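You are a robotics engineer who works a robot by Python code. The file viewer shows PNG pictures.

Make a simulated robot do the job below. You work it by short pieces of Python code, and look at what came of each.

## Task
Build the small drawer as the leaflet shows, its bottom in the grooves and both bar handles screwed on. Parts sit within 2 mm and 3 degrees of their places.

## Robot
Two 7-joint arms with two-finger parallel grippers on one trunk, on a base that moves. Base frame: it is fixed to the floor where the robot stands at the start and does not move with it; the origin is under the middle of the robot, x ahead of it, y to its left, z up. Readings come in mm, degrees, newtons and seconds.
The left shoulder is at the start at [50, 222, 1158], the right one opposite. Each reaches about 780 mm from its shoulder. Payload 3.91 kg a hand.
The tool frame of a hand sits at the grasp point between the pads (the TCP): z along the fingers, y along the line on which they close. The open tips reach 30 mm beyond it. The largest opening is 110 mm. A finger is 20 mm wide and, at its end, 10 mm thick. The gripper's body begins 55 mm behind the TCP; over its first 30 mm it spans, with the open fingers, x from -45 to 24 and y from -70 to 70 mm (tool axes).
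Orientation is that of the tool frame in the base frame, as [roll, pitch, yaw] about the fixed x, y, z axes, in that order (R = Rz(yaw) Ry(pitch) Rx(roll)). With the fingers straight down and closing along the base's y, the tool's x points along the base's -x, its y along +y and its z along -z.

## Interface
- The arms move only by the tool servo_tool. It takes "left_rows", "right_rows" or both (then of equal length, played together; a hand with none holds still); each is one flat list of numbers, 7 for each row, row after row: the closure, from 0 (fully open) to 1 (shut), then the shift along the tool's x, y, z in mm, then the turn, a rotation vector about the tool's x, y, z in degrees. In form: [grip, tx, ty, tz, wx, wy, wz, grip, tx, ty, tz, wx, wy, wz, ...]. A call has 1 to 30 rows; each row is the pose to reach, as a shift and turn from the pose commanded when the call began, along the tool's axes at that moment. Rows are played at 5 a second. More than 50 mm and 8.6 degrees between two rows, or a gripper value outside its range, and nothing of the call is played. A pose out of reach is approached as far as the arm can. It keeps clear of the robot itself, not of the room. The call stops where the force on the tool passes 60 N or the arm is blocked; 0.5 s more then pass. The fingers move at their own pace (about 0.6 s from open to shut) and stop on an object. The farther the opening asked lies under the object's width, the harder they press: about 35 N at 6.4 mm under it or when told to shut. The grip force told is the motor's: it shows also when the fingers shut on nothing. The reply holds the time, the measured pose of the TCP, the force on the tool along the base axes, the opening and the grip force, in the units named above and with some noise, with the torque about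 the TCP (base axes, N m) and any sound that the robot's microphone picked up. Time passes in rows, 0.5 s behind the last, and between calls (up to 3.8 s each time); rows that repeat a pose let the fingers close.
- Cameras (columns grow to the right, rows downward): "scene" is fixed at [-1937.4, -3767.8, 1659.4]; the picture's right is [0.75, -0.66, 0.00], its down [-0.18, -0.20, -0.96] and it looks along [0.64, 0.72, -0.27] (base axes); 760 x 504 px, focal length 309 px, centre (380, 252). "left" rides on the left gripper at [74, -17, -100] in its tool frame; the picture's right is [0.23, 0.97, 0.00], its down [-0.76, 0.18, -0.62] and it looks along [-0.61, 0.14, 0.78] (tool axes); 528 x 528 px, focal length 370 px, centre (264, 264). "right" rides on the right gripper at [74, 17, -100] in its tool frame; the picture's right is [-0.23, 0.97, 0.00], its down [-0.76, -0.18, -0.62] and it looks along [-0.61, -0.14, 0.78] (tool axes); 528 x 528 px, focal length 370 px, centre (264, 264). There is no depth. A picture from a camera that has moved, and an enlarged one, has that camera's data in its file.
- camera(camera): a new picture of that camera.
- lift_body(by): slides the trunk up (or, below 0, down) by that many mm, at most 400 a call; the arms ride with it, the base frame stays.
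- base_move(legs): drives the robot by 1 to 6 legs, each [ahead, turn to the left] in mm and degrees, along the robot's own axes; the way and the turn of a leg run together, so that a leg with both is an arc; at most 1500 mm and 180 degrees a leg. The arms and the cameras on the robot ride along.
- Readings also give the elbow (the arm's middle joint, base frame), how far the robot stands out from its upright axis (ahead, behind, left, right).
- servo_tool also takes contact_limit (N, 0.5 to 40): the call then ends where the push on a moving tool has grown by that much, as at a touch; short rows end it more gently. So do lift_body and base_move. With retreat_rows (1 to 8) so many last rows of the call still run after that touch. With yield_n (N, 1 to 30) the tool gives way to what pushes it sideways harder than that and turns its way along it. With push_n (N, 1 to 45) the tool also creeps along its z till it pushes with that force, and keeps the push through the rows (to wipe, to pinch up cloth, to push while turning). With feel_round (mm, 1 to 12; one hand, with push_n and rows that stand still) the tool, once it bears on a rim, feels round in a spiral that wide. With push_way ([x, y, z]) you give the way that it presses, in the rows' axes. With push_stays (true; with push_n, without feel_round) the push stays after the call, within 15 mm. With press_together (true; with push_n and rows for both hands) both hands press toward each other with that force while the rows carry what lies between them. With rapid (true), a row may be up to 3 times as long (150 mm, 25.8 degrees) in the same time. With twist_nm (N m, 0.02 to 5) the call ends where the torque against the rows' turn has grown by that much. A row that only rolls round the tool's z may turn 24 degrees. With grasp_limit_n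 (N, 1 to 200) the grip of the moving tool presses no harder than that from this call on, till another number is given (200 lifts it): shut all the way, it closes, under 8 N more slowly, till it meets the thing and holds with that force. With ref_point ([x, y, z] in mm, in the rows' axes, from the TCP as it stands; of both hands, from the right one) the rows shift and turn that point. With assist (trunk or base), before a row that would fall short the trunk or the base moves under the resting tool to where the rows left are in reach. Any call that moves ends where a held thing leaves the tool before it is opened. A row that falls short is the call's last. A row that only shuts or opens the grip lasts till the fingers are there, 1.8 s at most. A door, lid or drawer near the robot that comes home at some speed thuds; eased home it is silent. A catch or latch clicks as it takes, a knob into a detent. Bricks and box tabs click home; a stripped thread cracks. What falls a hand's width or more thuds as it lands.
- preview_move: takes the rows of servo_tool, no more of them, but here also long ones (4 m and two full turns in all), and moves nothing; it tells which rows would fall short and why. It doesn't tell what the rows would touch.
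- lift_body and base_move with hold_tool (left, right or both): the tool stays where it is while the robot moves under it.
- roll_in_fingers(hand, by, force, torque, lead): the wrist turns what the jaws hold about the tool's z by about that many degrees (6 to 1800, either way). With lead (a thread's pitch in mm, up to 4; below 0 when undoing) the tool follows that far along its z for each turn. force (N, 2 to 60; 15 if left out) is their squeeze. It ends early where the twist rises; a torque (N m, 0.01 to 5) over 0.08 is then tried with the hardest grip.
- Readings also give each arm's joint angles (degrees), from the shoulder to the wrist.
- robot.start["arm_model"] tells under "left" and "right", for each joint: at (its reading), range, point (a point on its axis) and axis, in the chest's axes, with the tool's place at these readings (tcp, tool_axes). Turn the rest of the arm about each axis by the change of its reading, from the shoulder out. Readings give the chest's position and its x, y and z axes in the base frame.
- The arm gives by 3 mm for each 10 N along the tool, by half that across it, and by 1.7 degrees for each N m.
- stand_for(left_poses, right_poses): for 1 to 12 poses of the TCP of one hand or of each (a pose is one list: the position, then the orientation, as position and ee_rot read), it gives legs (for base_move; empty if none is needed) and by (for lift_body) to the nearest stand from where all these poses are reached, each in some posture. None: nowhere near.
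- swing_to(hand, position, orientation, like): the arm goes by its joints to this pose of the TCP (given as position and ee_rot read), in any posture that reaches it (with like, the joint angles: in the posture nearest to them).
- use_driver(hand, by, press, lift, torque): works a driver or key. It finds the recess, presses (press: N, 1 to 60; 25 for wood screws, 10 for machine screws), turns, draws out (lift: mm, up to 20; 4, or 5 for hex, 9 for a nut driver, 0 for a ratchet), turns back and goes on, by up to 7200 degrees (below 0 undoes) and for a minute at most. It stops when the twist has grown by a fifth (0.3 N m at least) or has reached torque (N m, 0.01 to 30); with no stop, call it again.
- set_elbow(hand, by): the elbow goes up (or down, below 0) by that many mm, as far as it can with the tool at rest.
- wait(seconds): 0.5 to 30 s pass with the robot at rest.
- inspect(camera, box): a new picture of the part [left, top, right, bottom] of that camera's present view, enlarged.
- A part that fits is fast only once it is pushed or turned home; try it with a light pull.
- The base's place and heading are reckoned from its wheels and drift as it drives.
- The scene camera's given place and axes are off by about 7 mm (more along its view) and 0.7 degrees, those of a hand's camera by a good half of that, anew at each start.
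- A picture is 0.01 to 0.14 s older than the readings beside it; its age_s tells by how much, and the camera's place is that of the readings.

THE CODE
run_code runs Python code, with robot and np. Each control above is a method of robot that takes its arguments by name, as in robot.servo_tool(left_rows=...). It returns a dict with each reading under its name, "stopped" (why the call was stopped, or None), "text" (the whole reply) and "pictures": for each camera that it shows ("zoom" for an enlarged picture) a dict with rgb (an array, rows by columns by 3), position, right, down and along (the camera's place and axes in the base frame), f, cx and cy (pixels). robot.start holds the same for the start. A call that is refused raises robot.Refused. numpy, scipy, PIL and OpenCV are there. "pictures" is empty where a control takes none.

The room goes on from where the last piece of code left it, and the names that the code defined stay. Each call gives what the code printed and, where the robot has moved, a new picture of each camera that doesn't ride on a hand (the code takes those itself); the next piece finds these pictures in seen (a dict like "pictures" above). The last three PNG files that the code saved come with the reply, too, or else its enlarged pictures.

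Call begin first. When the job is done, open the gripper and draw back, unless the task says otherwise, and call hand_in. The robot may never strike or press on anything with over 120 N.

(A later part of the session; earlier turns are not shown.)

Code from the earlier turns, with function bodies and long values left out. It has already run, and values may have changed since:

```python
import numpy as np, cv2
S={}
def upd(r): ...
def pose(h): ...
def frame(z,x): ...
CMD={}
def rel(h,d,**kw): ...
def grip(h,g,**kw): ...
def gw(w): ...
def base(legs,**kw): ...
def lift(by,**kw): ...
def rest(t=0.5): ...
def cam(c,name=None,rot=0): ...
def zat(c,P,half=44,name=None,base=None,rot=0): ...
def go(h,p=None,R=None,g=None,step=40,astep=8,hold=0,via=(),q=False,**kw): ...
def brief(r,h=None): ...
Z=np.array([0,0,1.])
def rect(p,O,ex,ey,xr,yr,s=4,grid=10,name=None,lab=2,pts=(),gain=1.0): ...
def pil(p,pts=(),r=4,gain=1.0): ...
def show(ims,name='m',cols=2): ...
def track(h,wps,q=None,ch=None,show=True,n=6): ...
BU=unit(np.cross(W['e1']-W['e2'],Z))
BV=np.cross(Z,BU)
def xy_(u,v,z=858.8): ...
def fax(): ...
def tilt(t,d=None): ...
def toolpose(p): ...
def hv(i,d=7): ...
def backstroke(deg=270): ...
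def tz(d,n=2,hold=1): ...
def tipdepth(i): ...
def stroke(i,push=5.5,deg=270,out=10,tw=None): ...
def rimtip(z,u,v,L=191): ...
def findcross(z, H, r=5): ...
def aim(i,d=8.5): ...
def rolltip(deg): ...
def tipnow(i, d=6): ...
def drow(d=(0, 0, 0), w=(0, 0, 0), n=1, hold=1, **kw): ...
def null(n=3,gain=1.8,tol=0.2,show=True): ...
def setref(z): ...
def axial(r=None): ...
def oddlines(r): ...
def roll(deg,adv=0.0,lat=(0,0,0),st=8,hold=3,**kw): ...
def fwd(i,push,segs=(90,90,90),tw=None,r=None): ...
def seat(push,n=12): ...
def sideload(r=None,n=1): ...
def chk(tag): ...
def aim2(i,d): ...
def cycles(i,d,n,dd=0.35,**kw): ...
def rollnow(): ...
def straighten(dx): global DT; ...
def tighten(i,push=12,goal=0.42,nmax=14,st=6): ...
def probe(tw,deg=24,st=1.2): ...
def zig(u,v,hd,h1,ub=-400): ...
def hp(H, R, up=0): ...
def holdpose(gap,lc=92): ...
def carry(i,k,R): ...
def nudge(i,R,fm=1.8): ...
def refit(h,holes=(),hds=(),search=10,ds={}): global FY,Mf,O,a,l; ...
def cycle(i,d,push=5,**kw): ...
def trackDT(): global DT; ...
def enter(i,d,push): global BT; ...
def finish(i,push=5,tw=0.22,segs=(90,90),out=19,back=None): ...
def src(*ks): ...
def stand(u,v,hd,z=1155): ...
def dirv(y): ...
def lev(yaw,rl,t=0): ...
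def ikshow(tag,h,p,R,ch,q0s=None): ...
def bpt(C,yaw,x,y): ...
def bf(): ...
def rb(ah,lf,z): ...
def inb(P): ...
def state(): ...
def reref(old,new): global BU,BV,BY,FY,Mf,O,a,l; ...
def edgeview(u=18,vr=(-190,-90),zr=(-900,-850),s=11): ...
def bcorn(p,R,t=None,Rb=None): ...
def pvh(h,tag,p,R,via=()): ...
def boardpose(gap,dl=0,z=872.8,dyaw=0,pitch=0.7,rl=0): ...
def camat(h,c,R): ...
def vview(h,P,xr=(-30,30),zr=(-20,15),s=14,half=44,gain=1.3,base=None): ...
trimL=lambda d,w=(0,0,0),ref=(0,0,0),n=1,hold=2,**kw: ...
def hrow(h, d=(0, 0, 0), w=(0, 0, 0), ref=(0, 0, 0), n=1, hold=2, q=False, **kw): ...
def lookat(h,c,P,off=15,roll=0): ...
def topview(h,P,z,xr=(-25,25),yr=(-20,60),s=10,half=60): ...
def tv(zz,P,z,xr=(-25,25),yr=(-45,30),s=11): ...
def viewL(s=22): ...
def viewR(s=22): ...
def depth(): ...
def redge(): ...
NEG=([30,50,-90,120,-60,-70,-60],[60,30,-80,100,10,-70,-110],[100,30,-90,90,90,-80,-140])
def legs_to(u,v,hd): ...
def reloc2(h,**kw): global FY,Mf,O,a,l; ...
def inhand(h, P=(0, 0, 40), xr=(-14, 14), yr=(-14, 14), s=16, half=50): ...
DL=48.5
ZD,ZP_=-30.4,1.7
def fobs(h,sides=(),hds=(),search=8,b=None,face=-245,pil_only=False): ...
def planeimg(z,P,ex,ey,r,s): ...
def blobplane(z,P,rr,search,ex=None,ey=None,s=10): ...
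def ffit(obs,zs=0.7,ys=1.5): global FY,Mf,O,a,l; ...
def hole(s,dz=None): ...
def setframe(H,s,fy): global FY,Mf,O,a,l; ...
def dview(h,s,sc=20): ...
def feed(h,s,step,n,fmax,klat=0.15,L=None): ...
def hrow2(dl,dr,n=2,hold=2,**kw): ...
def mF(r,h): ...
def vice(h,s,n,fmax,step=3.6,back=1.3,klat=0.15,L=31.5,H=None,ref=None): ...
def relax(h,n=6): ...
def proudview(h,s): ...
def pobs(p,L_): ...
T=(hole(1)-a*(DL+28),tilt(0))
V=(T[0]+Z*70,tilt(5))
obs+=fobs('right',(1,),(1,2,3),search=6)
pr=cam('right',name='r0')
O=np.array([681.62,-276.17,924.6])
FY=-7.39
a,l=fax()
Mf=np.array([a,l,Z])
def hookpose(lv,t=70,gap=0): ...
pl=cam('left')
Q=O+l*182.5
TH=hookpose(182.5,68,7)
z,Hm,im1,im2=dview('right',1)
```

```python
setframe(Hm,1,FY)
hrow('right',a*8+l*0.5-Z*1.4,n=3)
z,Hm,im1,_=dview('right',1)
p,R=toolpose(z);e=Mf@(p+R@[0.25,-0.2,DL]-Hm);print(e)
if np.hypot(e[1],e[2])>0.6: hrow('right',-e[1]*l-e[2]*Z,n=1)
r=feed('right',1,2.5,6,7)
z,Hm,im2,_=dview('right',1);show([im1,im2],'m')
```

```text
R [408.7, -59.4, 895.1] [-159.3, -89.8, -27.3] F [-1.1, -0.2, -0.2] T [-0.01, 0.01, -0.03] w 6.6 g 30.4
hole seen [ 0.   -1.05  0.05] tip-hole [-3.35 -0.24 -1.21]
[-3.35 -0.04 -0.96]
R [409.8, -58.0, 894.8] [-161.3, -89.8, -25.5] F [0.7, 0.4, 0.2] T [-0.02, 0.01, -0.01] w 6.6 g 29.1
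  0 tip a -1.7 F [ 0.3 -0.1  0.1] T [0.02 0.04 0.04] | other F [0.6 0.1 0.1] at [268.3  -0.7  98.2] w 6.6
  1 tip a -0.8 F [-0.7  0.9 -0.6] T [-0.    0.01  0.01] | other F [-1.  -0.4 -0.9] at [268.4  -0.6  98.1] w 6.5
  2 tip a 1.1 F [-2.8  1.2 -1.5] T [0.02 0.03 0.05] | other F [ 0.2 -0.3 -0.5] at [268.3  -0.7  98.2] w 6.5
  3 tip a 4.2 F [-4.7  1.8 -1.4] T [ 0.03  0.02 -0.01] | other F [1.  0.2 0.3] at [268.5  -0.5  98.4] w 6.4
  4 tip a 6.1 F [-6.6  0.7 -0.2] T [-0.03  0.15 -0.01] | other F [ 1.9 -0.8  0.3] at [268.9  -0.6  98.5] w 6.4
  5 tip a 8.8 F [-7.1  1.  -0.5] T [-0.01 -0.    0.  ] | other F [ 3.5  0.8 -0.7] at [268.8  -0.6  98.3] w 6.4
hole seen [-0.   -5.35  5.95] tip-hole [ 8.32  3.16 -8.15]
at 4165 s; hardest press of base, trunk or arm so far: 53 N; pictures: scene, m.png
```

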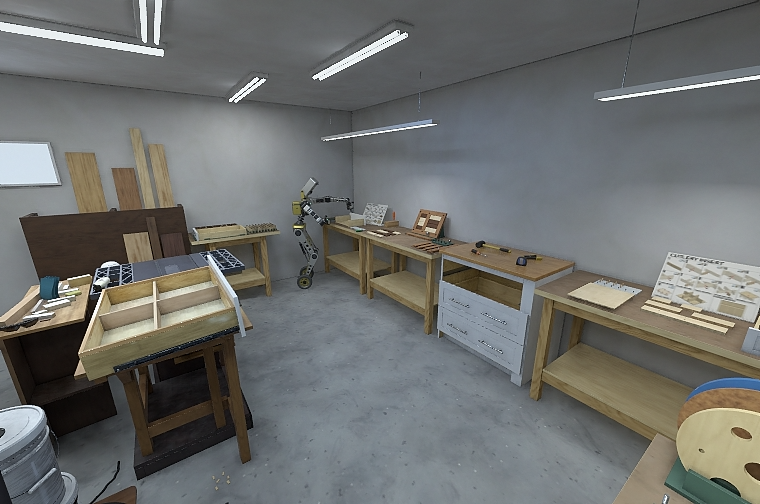

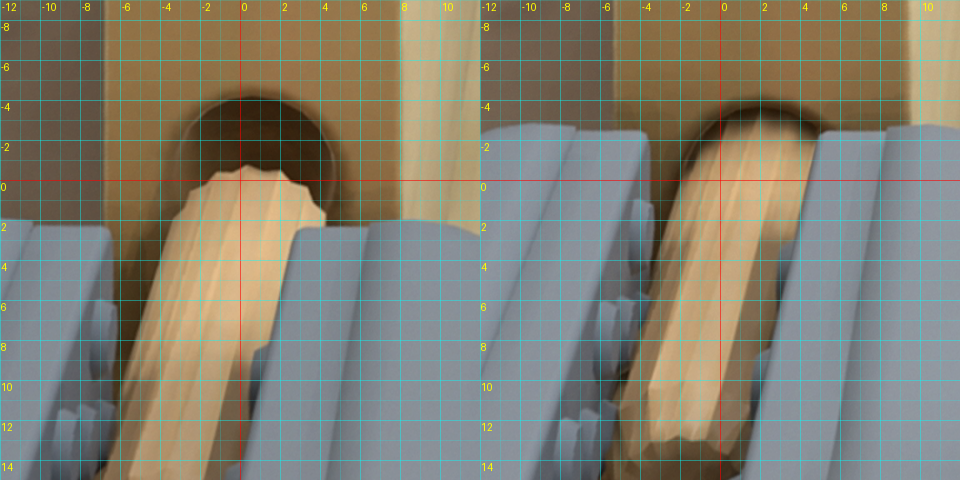

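```python
r=feed('right',1,2.5,3,12)
hrow('right',-a*2,n=1)
grip('right',gw(24));hrow('right',-a*28,n=3)
show([proudview('right',1)],'m');print(Mf@(pose('right')[0]-hole(1)))
```

```text
0 tip a 11.0 F [-7.3  0.5 -0.6] T [-0.05 -0.05 -0.04] | other F [ 4.7 -0.3  0.1] at [268.9  -0.6  98.5] w 6.4
  1 tip a 12.0 F [-8.9  1.2  0.2] T [ 0.03  0.07 -0.06] | other F [ 4.9 -1.5  0. ] at [270.3  -1.5  99.3] w 6.4
  2 tip a 15.1 F [-9.8  0.1  0.3] T [ 0.02 -0.04 -0.09] | other F [ 6.  -1.4  0.5] at [270.6  -1.6  99.3] w 6.4
R [428.9, -60.9, 894.6] [-142.1, -89.8, -44.7] F [-3.1, 2.2, 0.2] T [-0.01, -0.02, -0.05] w 6.4 g 30.3
R [429.9, -62.2, 894.7] [-138.7, -89.7, -47.6] F [0.2, -0.4, 0.6] T [0.0, -0.01, 0.01] w 24.4 g 0.1
R [402.4, -59.0, 896.0] [-145.4, -89.7, -40.9] F [-0.5, -0.2, 0.0] T [-0.02, 0.01, 0.01] w 24.4 g 0.1
cam [-164.9  -20.8   75.4]
[-59.09  -2.     1.21]
at 4171 s; hardest press of base, trunk or arm so far: 53 N; pictures: scene, m.png
```

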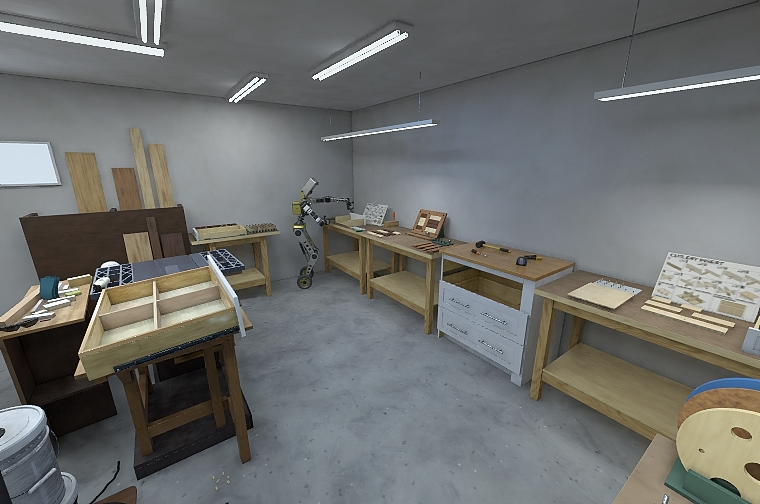

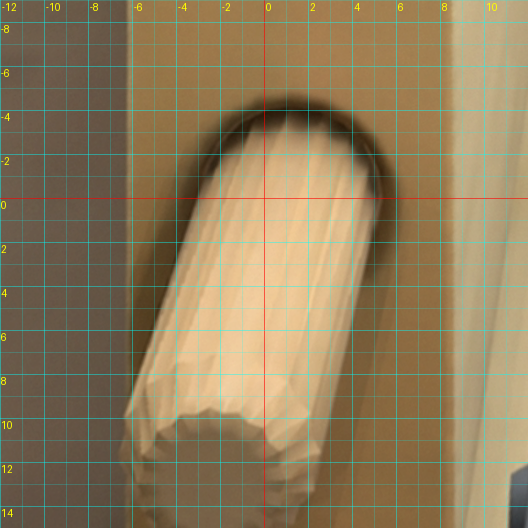

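```python
hrow('right',-a*2,n=1);grip('right',1.0)
hrow('right',l*0.6-Z*0.8+a*2,n=2)
ref=vice('right',1,14,45,step=3.3,back=1.0,ref=270.0)
```

```text
R [400.2, -58.0, 895.6] [-139.2, -89.7, -47.2] F [-0.7, -0.6, -0.7] T [0.03, 0.02, 0.04] w 24.4 g 0.0
R [400.3, -58.1, 895.4] [-143.6, -89.6, -42.7] F [-0.5, -0.4, -0.5] T [0.0, 0.01, -0.02] w 0.0 g 25.1
R [401.2, -58.7, 894.2] [-141.8, -89.6, -44.6] F [0.8, 0.3, 0.7] T [-0.01, 0.0, -0.01] w 0.0 g 24.6
   0 proud 26.1 F [-0.2 -0.   0.1] | other F [2.  2.  0.8] moved -0.1 [-1.5  0. ]
   1 proud 22.0 F [-3.7 -0.1  0.3] | other F [5.5 0.3 1.9] moved -1.9 [-0.2 -1.1]
   2 proud 21.6 F [-10.3  -0.8   1.6] | other F [ 6.3 -0.3  1.4] moved -1.9 [ 0.3 -0.9]
   3 proud 21.3 F [-13.9  -1.2   1.8] | other F [ 9.2 -0.3  0.8] moved 0.1 [ 0.5 -1.5]
   4 proud 19.8 F [-17.   -0.7   1.5] | other F [14.  -2.3  0.6] moved 0.2 [ 1.3 -2.8]
   5 proud 18.4 F [-21.    0.6   1.2] | other F [17.5 -3.6 -1.2] moved 0.2 [ 1.2 -0.9]
   6 proud 15.6 F [-23.7  -1.1   1.3] | other F [21.1 -3.2  0. ] moved 0.1 [ 1.  -2.3]
   7 proud 15.2 F [-28.    0.3  -2.2] | other F [24.2 -2.6 -0.2] moved 1.0 [ 3.5 -3.1]
   8 proud 11.3 F [-31.7  -2.    2.2] | other F [30.4 -3.3 -0.5] moved -1.1 [ 2.  -1.3]
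>> ['stopped in row 3 (right hand): the force on the tool passed its limit at 110 N (the readings are from after the stop); the commanded pose is now the measured one']
   9 proud 13.3 F [-3.2 -1.   0.9] | other F [ 4.  -0.8 -0.9] moved 0.8 [ 1.7 -0.8]
at 4183 s; hardest force stop 110 N; hardest press of base, trunk or arm so far: 53 N; pictures: scene
```

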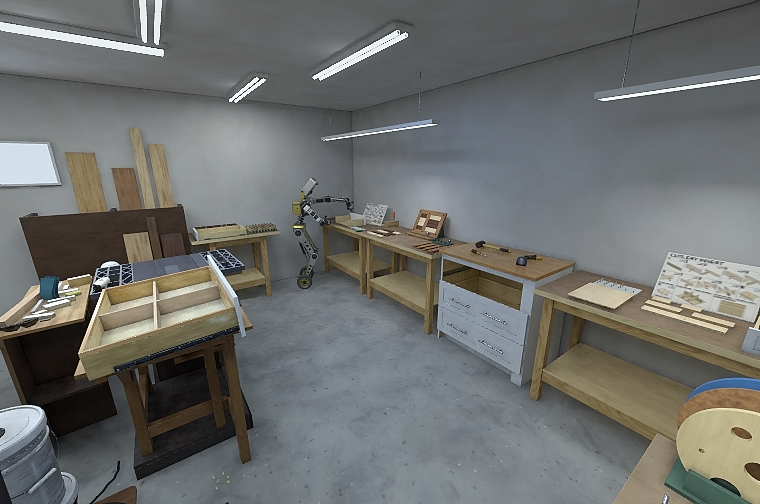

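```python
print(S['text'] if 'text' in S else '')
z0=zat('right',hole(1)-a*8,60);im0=pil(z0)
hrow('right',-a*16,n=3);grip('right',gw(30))
im1=proudview('right',1);print(Mf@(pose('right')[0]-hole(1)))
pl=cam('left')
show([im0,im1,pil(pl)],'m',3)
```

```text
R [402.6, -55.4, 894.0] [-55.6, -89.5, -130.8] F [0.3, -0.3, 0.4] T [0.0, -0.02, 0.0] w 0.0 g 0.1
R [402.6, -55.4, 894.0] [-55.1, -89.5, -131.3] F [-1.1, 0.7, 0.1] T [0.01, 0.02, -0.02] w 30.0 g 0.0
cam [-164.1  -18.8   72.9]
[-59.61   1.57  -0.79]
at 4186 s; hardest press of base, trunk or arm so far: 53 N; pictures: scene, m.png
```

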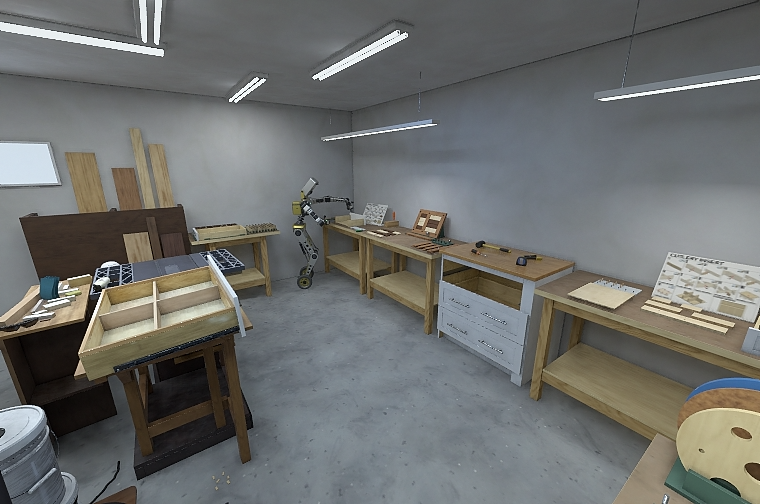

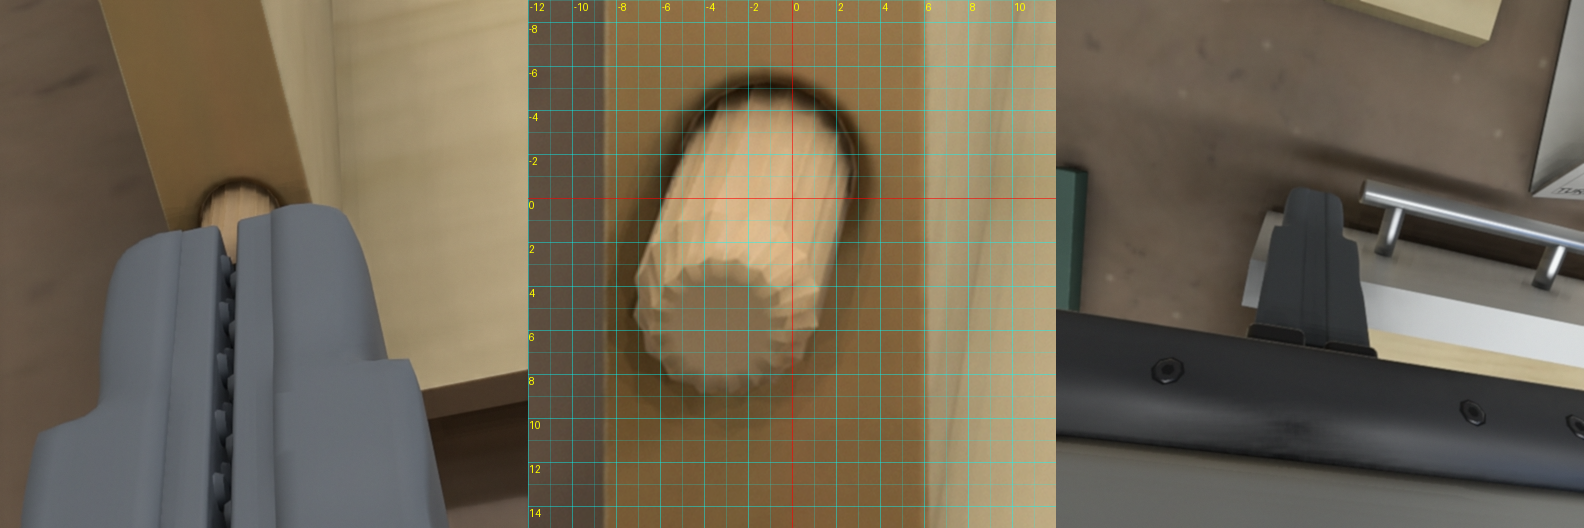

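```python
rel('left',a*6);rel('left',Z*50-a*0)
RDN=lambda: frame(-Z,-l)
TL=(O+l*182.5-a*80+Z*150,RDN());track('left',[(TL[0]+a*60,tilt(75)),TL])
go('left',*TL,via=[(TL[0]+a*60,tilt(75))],g=gw(40))
V1=(pose('right')[0]+Z*90-a*5,tilt(25));V2=(hole(1)-a*30+Z*125,lev(-35,0,70));T=(hole(1)-a*75+Z*115,RDN())
track('right',[V1,V2,T]);pvh('right','x',*T,via=[V1,V2])
```

```text
L [734.8, -94.3, 993.2] [-179.9, -23.3, -6.3] F [-0.1, 0.6, 0.1] T [0.04, 0.01, -0.02] w 0.1 g 27.1
L [736.8, -93.7, 1043.7] [-179.9, -23.3, -6.4] F [0.1, -0.5, 0.6] T [0.02, 0.01, 0.0] w 0.1 g 27.1
    [ 685.  -90. 1075.] m27 [103.  21. -96.  48. -92.  88.  53.] [ 477.  153. 1219.]
    [ 625.  -83. 1075.] m16 [102.  23. -92.  52. -83.  99. -33.] [ 480.  162. 1217.]
L [625.9, -84.5, 1075.5] [-180.0, -0.2, -96.7] F [0.3, 0.4, 0.5] T [-0.01, 0.02, 0.02] w 40.3 g 0.0
    [398. -55. 984.] m20 [  51.   10.  -82.  124.   -6.  -89. -113.] [ 127. -291.  975.]
    [ 432.  -60. 1020.] m0 [  75.  -10.  -68.   88.   51. -115.  -91.] [ 223. -233. 1089.]
    [ 387.  -55. 1010.] m0 [  74.   -6.  -65.   89.   72. -115.  -30.] [ 213. -254. 1084.]
x : every row is in reach
at 4190 s; hardest press of base, trunk or arm so far: 53 N; pictures: scene
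```

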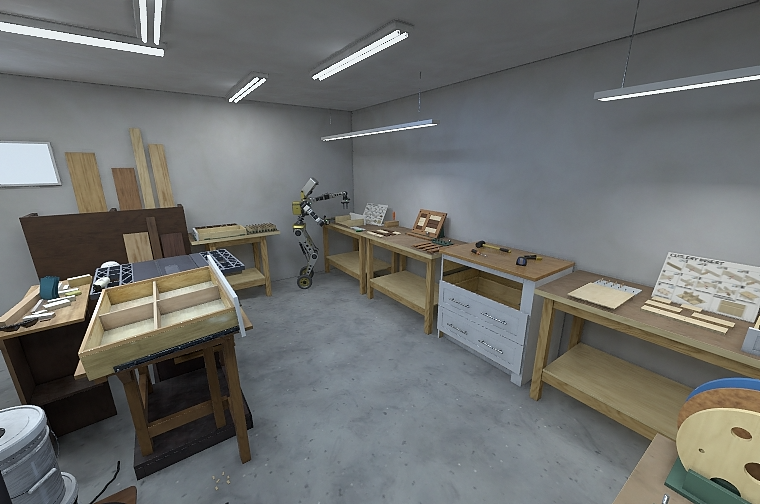

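```python
def RPU(t): return frame(-Z*np.cos(np.radians(t))+l*np.sin(np.radians(t)),-l*np.cos(np.radians(t))-Z*np.sin(np.radians(t)))
def pushpose(s,t,face):  # outer face of the thin part at 'face' from the rear end (a), dowel axis at tool z=15
    R=RPU(t);return hole(s)+a*(face-11)-R[:,2]*15,R
ch=stand(-315,9,-28)
for t in (0,15,25): ikshow('t%d'%t,'right',*pushpose(1,t,-15),ch,NEG)
T=pushpose(1,25,-45);T=(T[0]+Z*60,T[1]);V2=(hole(1)-a*40+Z*95,lev(0,30,55))
track('right',[V1,V2,T]);pvh('right','x',*T,via=[V1,V2])
```

```text
t0 right 
     m19 [ 78.  -4. -88.  89.  77. -92. -24.] elbow uv [-100. -308.] 1092
     m18 [ 87.  -5. -97.  89.  87. -83. -23.] elbow uv [ -94. -309.] 1137
     m8 [  63.   -7.  -74.   89.   61. -107.  -30.] elbow uv [-118. -286.] 1025
t15 right 
     m27 [ 84.   4. -96.  93.  91. -71. -29.] elbow uv [-114. -352.] 1124
     m5 [  46.   -6.  -55.   93.   51. -110.  -42.] elbow uv [-159. -270.] 958
     m3 [  44.   -8.  -53.   93.   48. -112.  -44.] elbow uv [-163. -260.] 952
t25 right 
     m33 [ 82.  10. -95.  95.  95. -64. -35.] elbow uv [-130. -375.] 1110
     m5 [  38.   -7.  -46.   95.   50. -110.  -49.] elbow uv [-182. -257.] 933
     m1 [  34.  -12.  -40.   95.   42. -114.  -54.] elbow uv [-188. -227.] 923
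    [398. -55. 984.] m20 [  51.   10.  -82.  124.   -6.  -89. -113.] [ 127. -291.  975.]
    [422. -59. 990.] m8 [  49.   -5.  -58.  109.   21. -107. -106.] [ 165. -226.  973.]
    [405. -64. 968.] m0 [  48.   -9.  -39.   89.   54. -115.  -50.] [ 171. -213.  973.]
x : every row is in reach
at 4190 s; hardest press of base, trunk or arm so far: 53 N; pictures: scene
```

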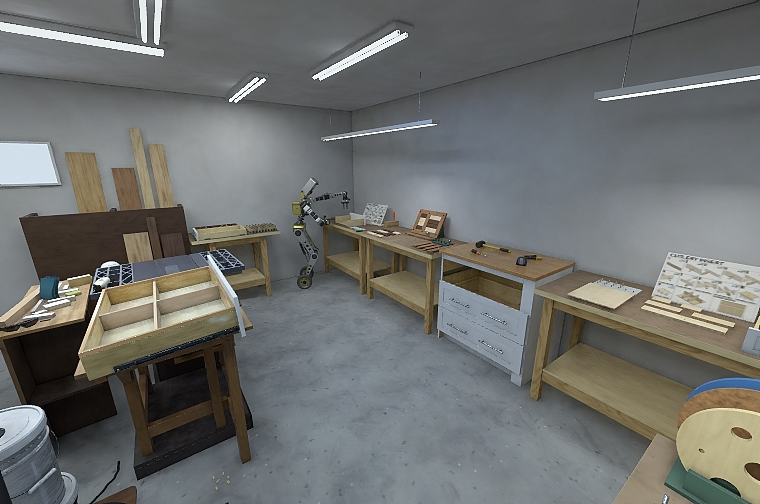

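```python
go('right',*V1,g=1.0)
r=upd(robot.set_elbow(hand='right',by=130));CMD.pop('right',None);state()
T=pushpose(1,25,-75);T=(T[0]+Z*110+l*20,T[1])
track('right',[T]);pvh('right','x',*T)
go('right',*T)
base([[66,0]]);state()
pl=cam('left',name='l0');pr=cam('right',name='r0')
```

```text
R [398.0, -53.9, 984.1] [179.7, -64.7, -6.2] F [-0.4, 0.8, -0.6] T [0.02, -0.01, 0.01] w 0.0 g 27.1
base uv [-375.   41.] hd -28.2 chest 1158 out [657.0, 293.0, 380.0, 312.0]
  left tcp uv [232.  -58.6] 1076.0 rel [ 582.  199. 1076.] elbow rel [ 324.  321. 1214.] q [102, 23, -91, 52, -84, 100, -34]
  right tcp uv [  1.7 -52.9] 983.8 rel [376.  95. 984.] elbow rel [ 343. -245. 1106.] q [81, 8, -104, 124, 9, -88, -84]
    [ 378.  -40. 1018.] m2 [  57.   -5.  -46.   96.   69. -113.  -35.] [ 183. -244. 1008.]
x : every row is in reach
R [377.0, -40.7, 1019.4] [179.7, 25.2, -96.7] F [0.6, 0.0, -0.2] T [0.0, 0.01, 0.02] w 0.0 g 27.8
L [680.2, -118.9, 1074.9] [-180.0, -0.2, -96.7] F [-0.6, -0.2, 0.5] T [0.0, -0.02, -0.03] w 40.3 g 0.0
R [432.1, -78.1, 1018.6] [179.9, 25.1, -96.6] F [0.0, -0.3, 0.2] T [-0.01, 0.02, 0.01] w 0.0 g 27.4
base [83.6, 40.0, -33.5] [85.8, 43.0, 1156.0] [657.0, 293.0, 379.0, 293.0]
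base uv [-321.   10.] hd -27.9 chest 1156 out [657.0, 293.0, 379.0, 293.0]
  left tcp uv [288.7 -89.8] 1074.9 rel [ 585.  197. 1075.] elbow rel [ 329.  319. 1212.] q [102, 23, -91, 51, -84, 100, -34]
  right tcp uv [ 37.8 -73.5] 1018.6 rel [ 356.   94. 1019.] elbow rel [ 332. -230. 1063.] q [70, 5, -61, 96, 85, -97, -32]
at 4197 s; hardest press of base, trunk or arm so far: 53 N; pictures: scene, l0.png, r0.png
```

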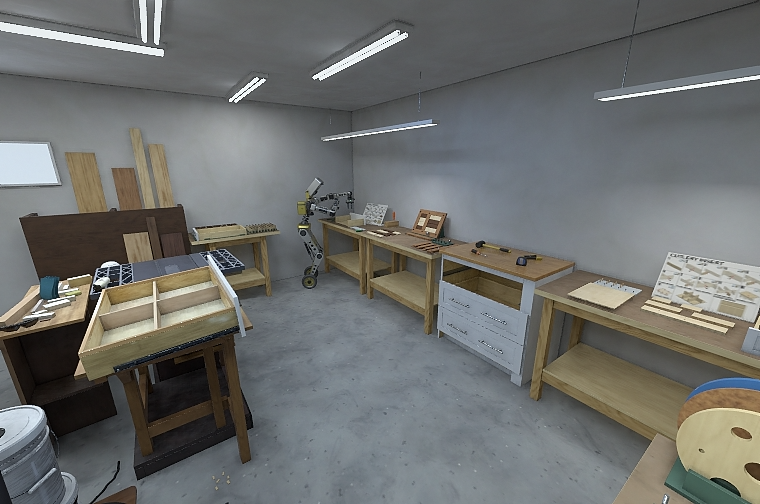

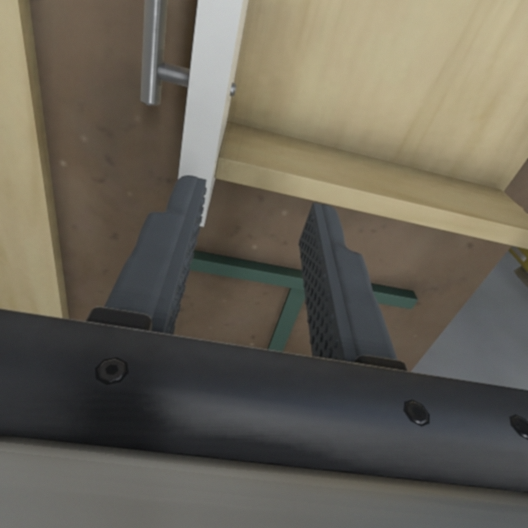

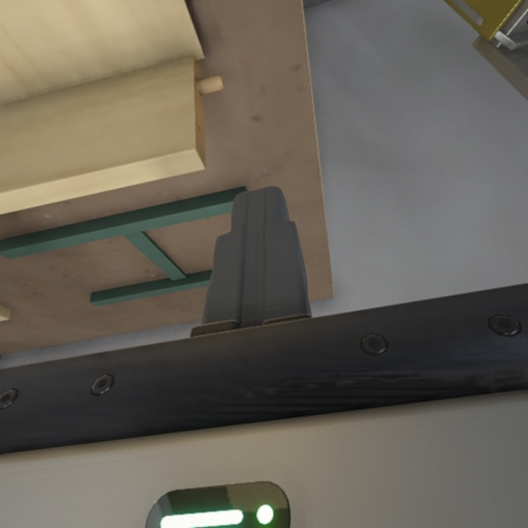

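```python
def dside(s,sc=16):
    rest();H=hole(s);z=zat('right',H-a*6,44);print('cam',(Mf@(z['position']-H)).round(1))
    return rect(z,H,-l,-a,(-16,16),(-8,24),sc,1,lab=4,gain=1.1)
Q=O+l*182.5;Q[2]=984;Q2=hole(1);Q2[2]=949
show([dside(1),rect(pl,Q,-l,-a,(-30,130),(-35,15),4,5,lab=2),rect(pr,Q2,-l,-a,(-25,25),(-90,15),5,5,lab=2)],'m',3)
```

```text
cam [ -45.1 -130.   186.1]
at 4198 s; hardest press of base, trunk or arm so far: 53 N; pictures: scene, m.png
```

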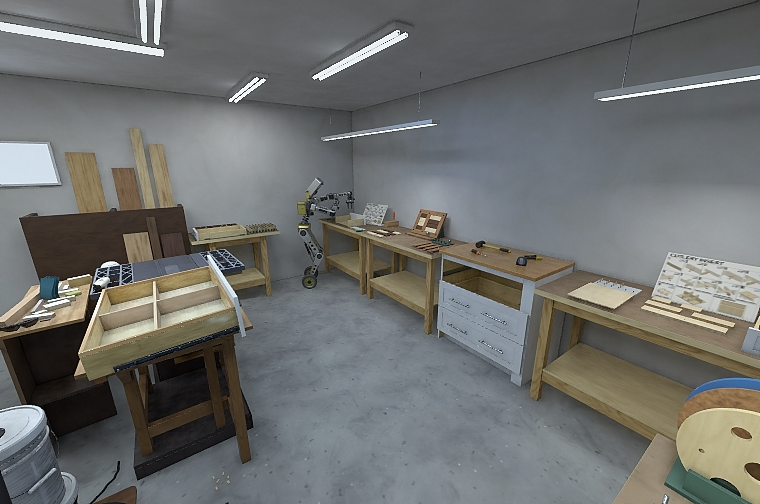

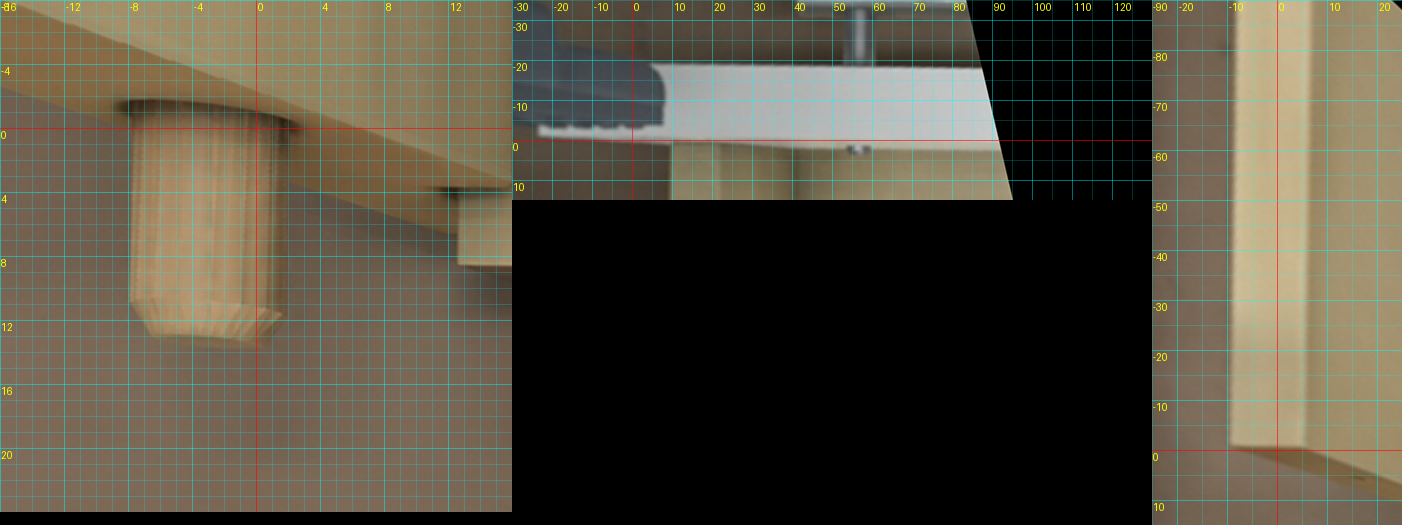

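```python
setframe(hole(1)+a*0.8+l*2.5,1,FY-0.75)
def frontgrip(lv,z=983.5,da=0):
    P=O+l*lv+a*(9+da);P[2]=z;R=RDN()
    go('left',P+Z*55,R,g=gw(40));go('left',P,R,contact_limit=4,step=10)
    grip('left',1.0,grasp_limit_n=18);grip('left',1.0,grasp_limit_n=200);brief(rest(1.0),'left')
frontgrip(181,da=-0.5)
T=pushpose(1,25,-24)
go('right',T[0]+Z*60-a*5,T[1]);go('right',*T,contact_limit=4,step=10);state()
def pside(s,sc=14):
    rest();H=hole(s);z=zat('right',H-a*12,56);c=Mf@(z['position']-H)
    return rect(z,H,-l,-a,(-16,22),(-8,32),sc,1,lab=4,gain=1.1)
show([pside(1),pil(cam('right'))],'m')
```

```text
L [713.8, -96.7, 1039.3] [179.9, -0.3, -97.5] F [0.0, -0.7, -0.3] T [-0.01, 0.01, -0.01] w 40.3 g 0.0
L [714.1, -97.3, 983.9] [180.0, -0.2, -97.5] F [-0.5, -0.5, 0.6] T [0.0, 0.02, 0.01] w 40.3 g 0.1
L [713.8, -97.2, 983.8] [180.0, -0.2, -97.5] F [-0.8, 0.7, 0.2] T [0.06, 0.02, 0.01] w 18.1 g 18.0
L [713.8, -97.2, 983.8] [180.0, -0.2, -97.5] F [0.9, 0.1, -0.5] T [-0.11, -0.04, -0.03] w 17.9 g 35.3
L [713.8, -97.2, 983.9] [-180.0, -0.3, -97.4] F [1.6, -0.5, 1.2] T [0.15, 0.41, -0.1] w 17.9 g 35.4
R [423.5, -62.1, 967.9] [179.8, 25.0, -97.3] F [0.4, -0.2, -0.5] T [-0.01, 0.02, 0.02] w 0.0 g 27.3
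R [427.2, -64.1, 910.4] [179.7, 24.9, -97.4] F [-0.6, -0.5, 0.3] T [-0.01, 0.01, -0.01] w 0.0 g 27.2
base uv [-320.   10.] hd -27.9 chest 1156 out [672.0, 293.0, 393.0, 295.0]
  left tcp uv [320.  -64.8] 983.8 rel [601. 233. 984.] elbow rel [ 328.  333. 1170.] q [93, 26, -93, 49, -87, 90, -40]
  right tcp uv [ 31.6 -60.1] 910.4 rel [344. 103. 910.] elbow rel [ 309. -240. 1009.] q [59, 7, -70, 96, 74, -87, -36]
at 4208 s; hardest press of base, trunk or arm so far: 53 N; pictures: scene, m.png
```

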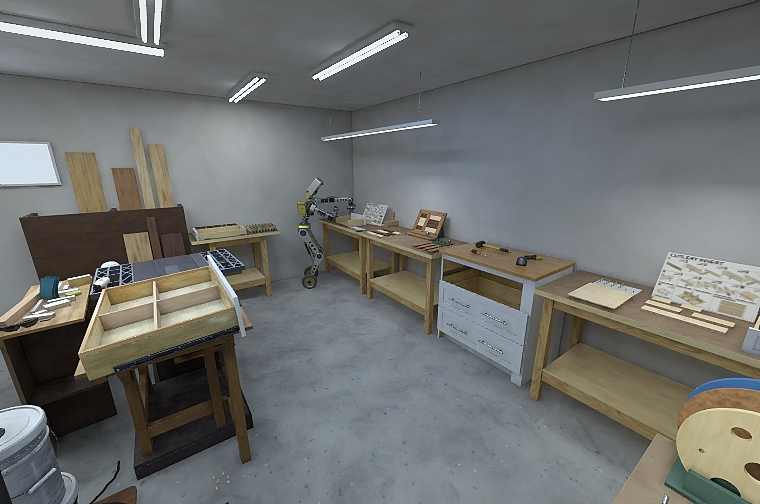

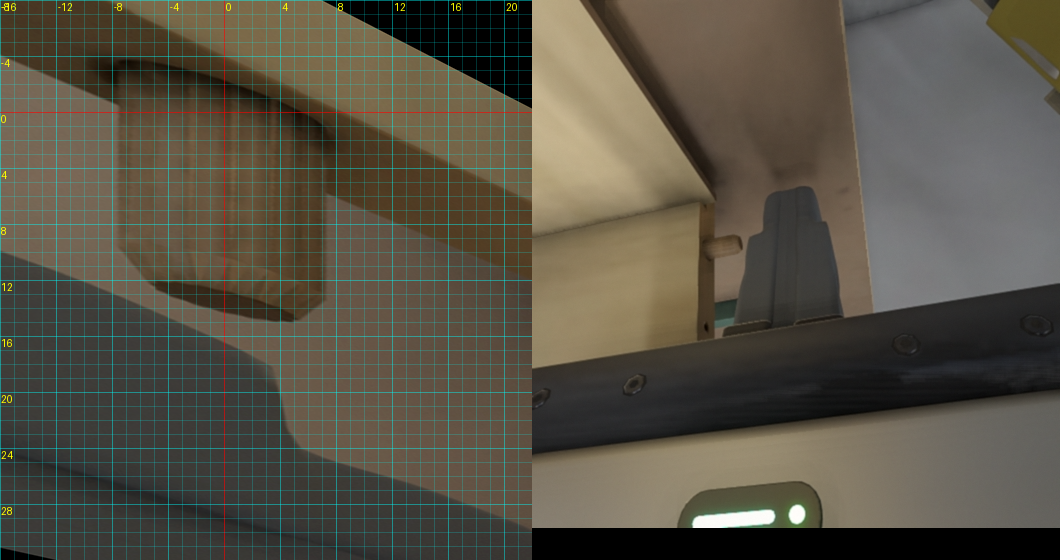

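```python
def vice2(s,n,fmax,step=2.0,back=0.8,ref=None,H=None,show_=True):
    H=hole(s) if H is None else H;lat=np.zeros(3)
    ref=a@(pose('left')[0]-H) if ref is None else ref;bk=back
    for k in range(n):
        r=hrow2(-a*bk,a*step+lat,n=3,hold=2);F=mF(r,'right');p,R=pose('right');mv=a@(pose('left')[0]-H)-ref;Q=Mf@(p+R[:,2]*15-H)
        print('  %2d proud %.1f'%(k,mv-Q[0]-11),'F',F.round(1),'T',(Mf@r['right_torque']).round(2),'| L',mF(r,'left').round(1),'w %.1f'%r['left_gripper_width'],'moved %.1f'%mv,Q[1:].round(1),'Lz %.1f'%pose('left')[0][2])
        lat=(l*F[1]+Z*F[2])*0.1*(np.hypot(F[1],F[2])>3);bk=float(np.clip(back+0.3*mv,0,2))
        if -F[0]>fmax or r['stopped']: break
    return ref
r=hrow('right',a*12,n=8,contact_limit=3)
refL=vice2(1,8,27)
show([pside(1)],'m')
```

```text
R [439.0, -66.2, 909.2] [179.8, 25.1, -97.3] F [0.3, 0.7, 0.2] T [0.02, 0.01, -0.03] w 0.0 g 27.5
   0 proud 12.4 F [-6.   0.4  0.8] T [0.01 0.07 0.07] | L [ 6.  -0.8  0.1] w 17.9 moved 0.0 [0.4 0.9] Lz 983.8
   1 proud 12.2 F [-8.8 -0.2  1.1] T [0.04 0.12 0.05] | L [ 8.8 -2.2  0.3] w 17.9 moved -0.1 [0.  0.6] Lz 983.8
   2 proud 10.2 F [-13.9  -1.9   0.2] T [0.03 0.17 0.12] | L [13.8 -2.  -0.3] w 17.9 moved 0.6 [-0.6 -1.1] Lz 982.8
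   3 proud 11.8 F [-18.5  -1.7   0.6] T [0.02 0.21 0.11] | L [16.4 -1.8 -0. ] w 17.9 moved 1.0 [-0.5 -0.7] Lz 982.9
   4 proud 11.1 F [-20.5  -0.6  -0.4] T [-0.05  0.23  0.16] | L [20.2 -2.  -0. ] w 17.9 moved 1.6 [ 0.2 -3.8] Lz 983.1
   5 proud 10.1 F [-24.3  -0.8   0.3] T [-0.03  0.22  0.2 ] | L [23.8 -1.3 -0.3] w 17.9 moved 1.6 [ 0.6 -2.3] Lz 983.1
   6 proud 8.9 F [-28.9  -0.4  -5.1] T [-0.01  0.27  0.25] | L [28.4 -1.2  0.2] w 17.9 moved 0.8 [ 2.3 -4.4] Lz 983.2
at 4219 s; hardest press of base, trunk or arm so far: 53 N; pictures: scene, m.png
```

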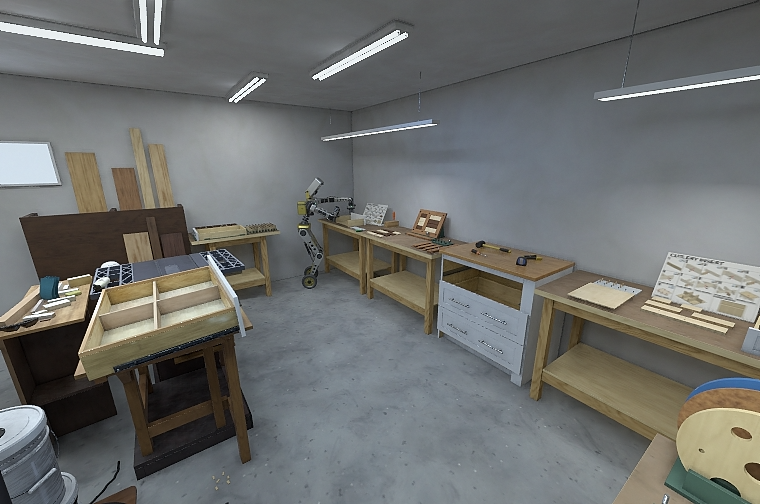

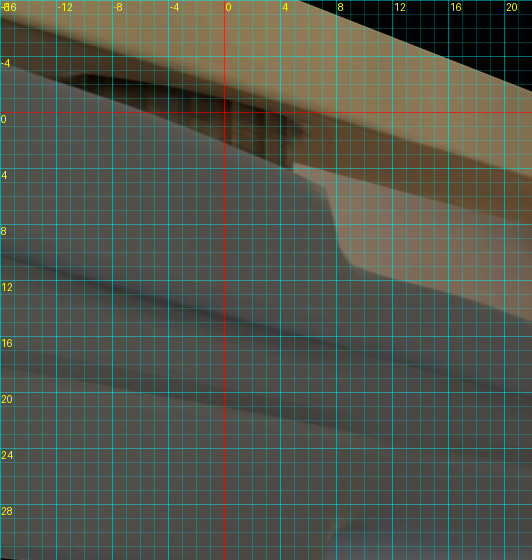

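```python
def vice2(s,n,fmax,step=2.0,back=0.8,ref=None,H=None):
    H=hole(s) if H is None else H;lat=np.zeros(3)
    ref=a@(pose('left')[0]-H) if ref is None else ref;bk=back
    for k in range(n):
        r=hrow2(-a*bk,a*step+lat,n=3,hold=2);F=mF(r,'right');p,R=pose('right');mv=a@(pose('left')[0]-H)-ref;Q=Mf@(p+R[:,2]*16-H)
        print('  %2d proud %.1f'%(k,mv-Q[0]-11),'F',F.round(1),'T',(Mf@r['right_torque']).round(2),'| L',mF(r,'left').round(1),'w %.1f'%r['left_gripper_width'],'moved %.1f'%mv,Q[1:].round(1),'Lz %.1f'%pose('left')[0][2])
        lat=np.clip(-(l*Q[1]+Z*Q[2])*0.5,-1,1);bk=float(np.clip(back+0.3*mv,0,2))
        if -F[0]>fmax or r['stopped']: break
    return ref
def relax2(n=7,k=0.17):
    r=rest(0.5)
    for i in range(n):
        Fr,Fl=mF(r,'right'),mF(r,'left')
        if abs(Fr[0])<2 and abs(Fl[0])<3.5: break
        f=lambda F:a*float(np.clip(F[0]*k,-4,4))
        r=hrow2(f(Fl),f(Fr)-a*0.3,n=3)
    print('relaxed',mF(r,'right').round(1),mF(r,'left').round(1))
relax2();hrow('right',-a*4,n=2)
p,R=pose('right');Q=Mf@(p+R[:,2]*16-hole(1));print(Q);hrow('right',-l*Q[1]-Z*(Q[2]-1.5),n=2)
im0=pside(1)
vice2(1,14,40,step=2.3,ref=refL)
relax2();hrow('right',-a*10,n=2)
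show([im0,pside(1)],'m')
```

```text
relaxed [-1.8  1.   0.1] [1.9 3.7 0.4]
R [439.8, -64.0, 907.3] [179.7, 24.9, -97.4] F [-0.8, -0.1, -0.1] T [0.0, 0.0, -0.01] w 0.0 g 27.3
[-22.48   1.3   -2.  ]
R [438.2, -65.0, 912.2] [179.7, 25.1, -97.3] F [-0.7, 0.5, 0.3] T [-0.02, -0.02, -0.01] w 0.0 g 27.3
   0 proud 13.9 F [-0.2 -0.1  0.1] T [-0.01  0.01 -0.02] | L [2.8 3.3 0.2] w 17.9 moved 2.9 [0.1 2.5] Lz 982.3
   1 proud 10.8 F [-3.1  0.1  0.7] T [0.   0.07 0.05] | L [ 4.5  1.3 -0.2] w 17.9 moved 1.9 [-0.7  2.4] Lz 983.4
   2 proud 9.9 F [-9.8 -0.9  1.4] T [-0.02  0.09  0.1 ] | L [10.6  0.4 -0.1] w 17.9 moved 1.7 [-0.5  1. ] Lz 983.4
   3 proud 9.6 F [-13.   -1.5   0.7] T [-0.01  0.14  0.11] | L [13.6 -1.   0. ] w 17.9 moved 1.5 [ 0.3 -0.7] Lz 983.4
   4 proud 10.2 F [-19.4  -0.2   1.6] T [0.06 0.24 0.16] | L [19.6 -1.7 -0.2] w 17.9 moved 1.5 [ 0.7 -0.1] Lz 983.6
   5 proud 10.4 F [-24.6   1.6   1.7] T [0.08 0.28 0.18] | L [24.7 -1.3 -0.1] w 17.9 moved 1.8 [ 1.6 -0.3] Lz 984.7
   6 proud 10.7 F [-29.9   1.6   2.1] T [0.13 0.44 0.23] | L [28.5 -2.7  0.1] w 17.9 moved 1.9 [1.5 0.5] Lz 985.2
   7 proud 9.2 F [-35.5   1.7   3.8] T [0.05 0.43 0.25] | L [31.9 -3.  -0.6] w 17.9 moved 0.8 [2. 1.] Lz 985.4
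   8 proud 6.7 F [-37.7   2.7   1.3] T [-0.03  0.47  0.33] | L [35.7 -3.2  0.8] w 17.9 moved -0.1 [ 0.1 -0.8] Lz 986.2
   9 proud 4.5 F [-38.9   0.2   0.6] T [0.01 0.46 0.38] | L [35.2 -1.5  0.4] w 17.9 moved -0.1 [ 1.  -1.2] Lz 986.6
  10 proud 5.0 F [-41.9   1.9  -0.3] T [0.12 0.52 0.37] | L [37.3 -2.8  1.3] w 17.9 moved 0.4 [-0.4 -1.3] Lz 986.7
relaxed [-0.3  0.3  0.1] [1.2 2.5 0.2]
R [436.0, -68.7, 910.8] [179.7, 25.0, -97.4] F [-0.2, 1.0, 0.1] T [0.01, -0.02, 0.01] w 0.0 g 27.4
at 4249 s; hardest press of base, trunk or arm so far: 53 N; pictures: scene, m.png
```

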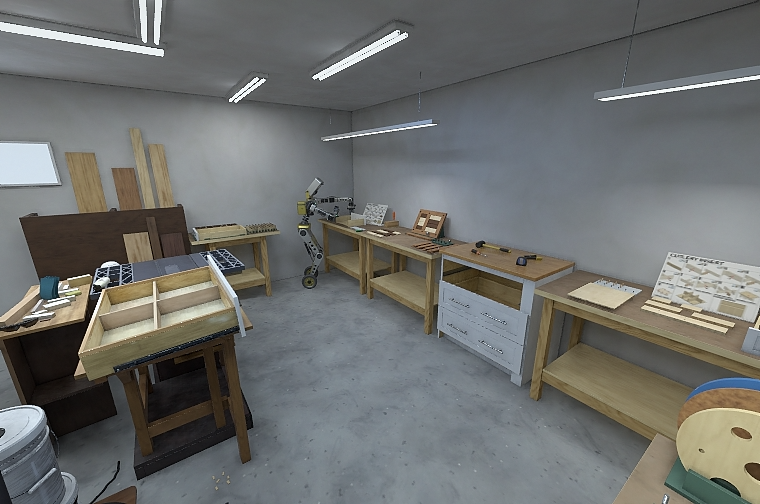

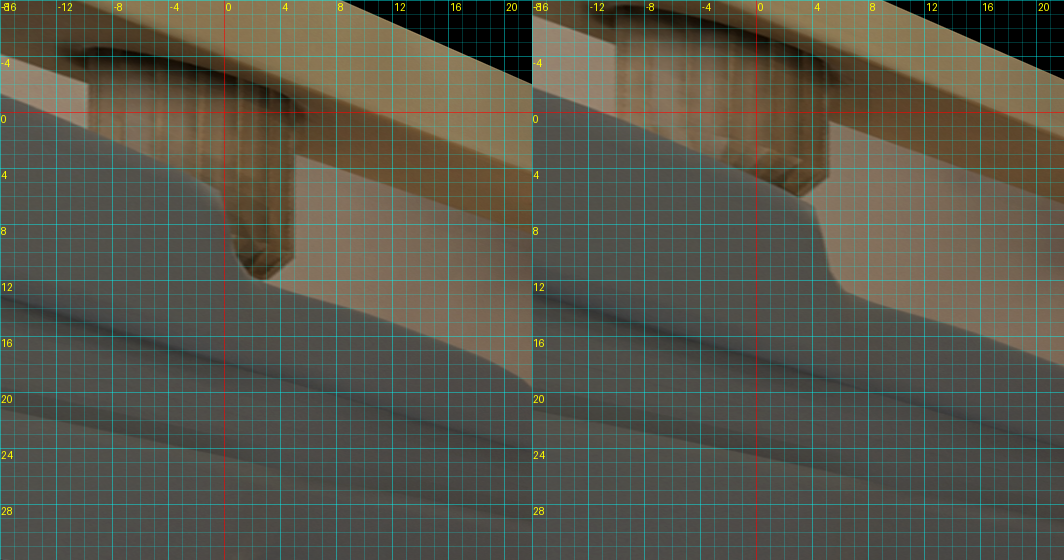

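```python
hrow('right',-a*14+Z*25-l*10,n=3)
im1=dside(1,20);show([im1],'m')
```

```text
R [420.5, -77.0, 936.1] [179.8, 25.0, -97.4] F [0.2, -0.5, -0.3] T [0.01, 0.02, -0.01] w 0.0 g 27.7
cam [ -58.  -133.9  103. ]
at 4250 s; hardest press of base, trunk or arm so far: 53 N; pictures: scene, m.png
```

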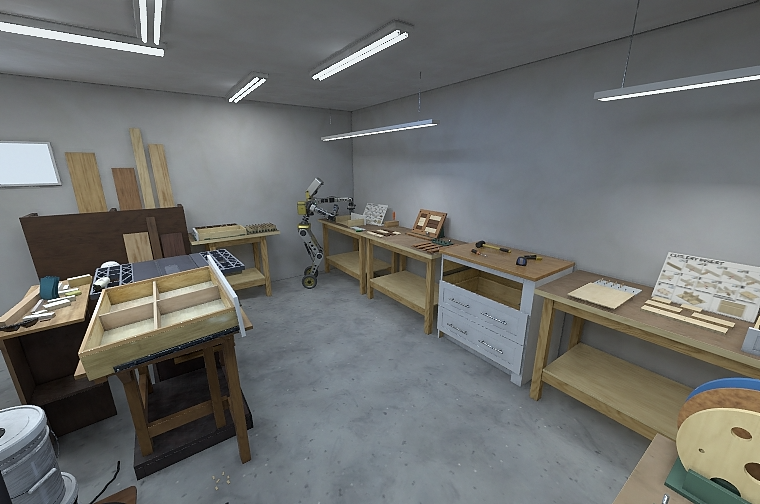

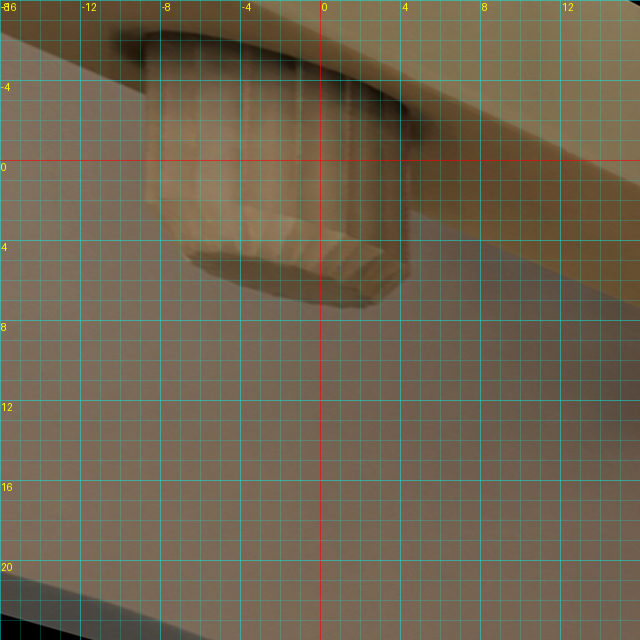

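```python
setframe(hole(1)+a*3.8+l*2,1,FY)
grip('left',gw(40));rel('left',Z*70)
rel('right',Z*75-a*10)
TL=(xy_(330,60,1060),lev(-8,0,55));track('left',[(xy_(280,-20,1070),lev(-40,0,75)),TL])
go('left',*TL,via=[(xy_(280,-20,1070),lev(-40,0,75))],g=gw(100));state()
pl=cam('left',name='l0')
show([rect(pl,xy_(0,0,873.8),-BV,-BU,(-280,200),(-600,-280),2.5,10,lab=5)],'m',1)
```

```text
L [717.5, -96.7, 983.7] [180.0, -0.5, -97.3] F [-0.2, 0.4, -0.9] T [0.01, -0.01, -0.02] w 40.1 g 0.0
L [718.5, -98.0, 1053.3] [180.0, -0.5, -97.3] F [0.2, 0.7, -0.5] T [0.01, 0.01, 0.01] w 40.1 g 0.0
R [409.7, -75.1, 1010.2] [179.8, 25.0, -97.3] F [0.3, -0.2, 0.1] T [-0.02, 0.01, 0.0] w 0.0 g 27.6
    [ 678.  -49. 1070.] m20 [102.  47. -89.  85. -90.  87.  27.] [ 540.  251. 1200.]
    [ 736.   26. 1060.] m33 [ 101.   61.  -93.   99. -114.   77.   60.] [ 522.  318. 1186.]
L [736.4, 24.7, 1060.8] [-179.5, -35.0, -14.0] F [-0.5, -1.1, -0.4] T [-0.01, -0.01, 0.02] w 100.0 g 0.1
base uv [-320.   10.] hd -27.9 chest 1154 out [594.0, 293.0, 535.0, 302.0]
  left tcp uv [330.6  58.6] 1060.8 rel [ 552.  347. 1061.] elbow rel [ 214.  473. 1186.] q [101, 61, -93, 98, -114, 78, 60]
  right tcp uv [ 15.4 -72.7] 1009.7 rel [ 335.   84. 1010.] elbow rel [ 329. -243. 1052.] q [68, 7, -61, 102, 84, -97, -28]
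at 4256 s; hardest press of base, trunk or arm so far: 53 N; pictures: scene, l0.png, m.png
```

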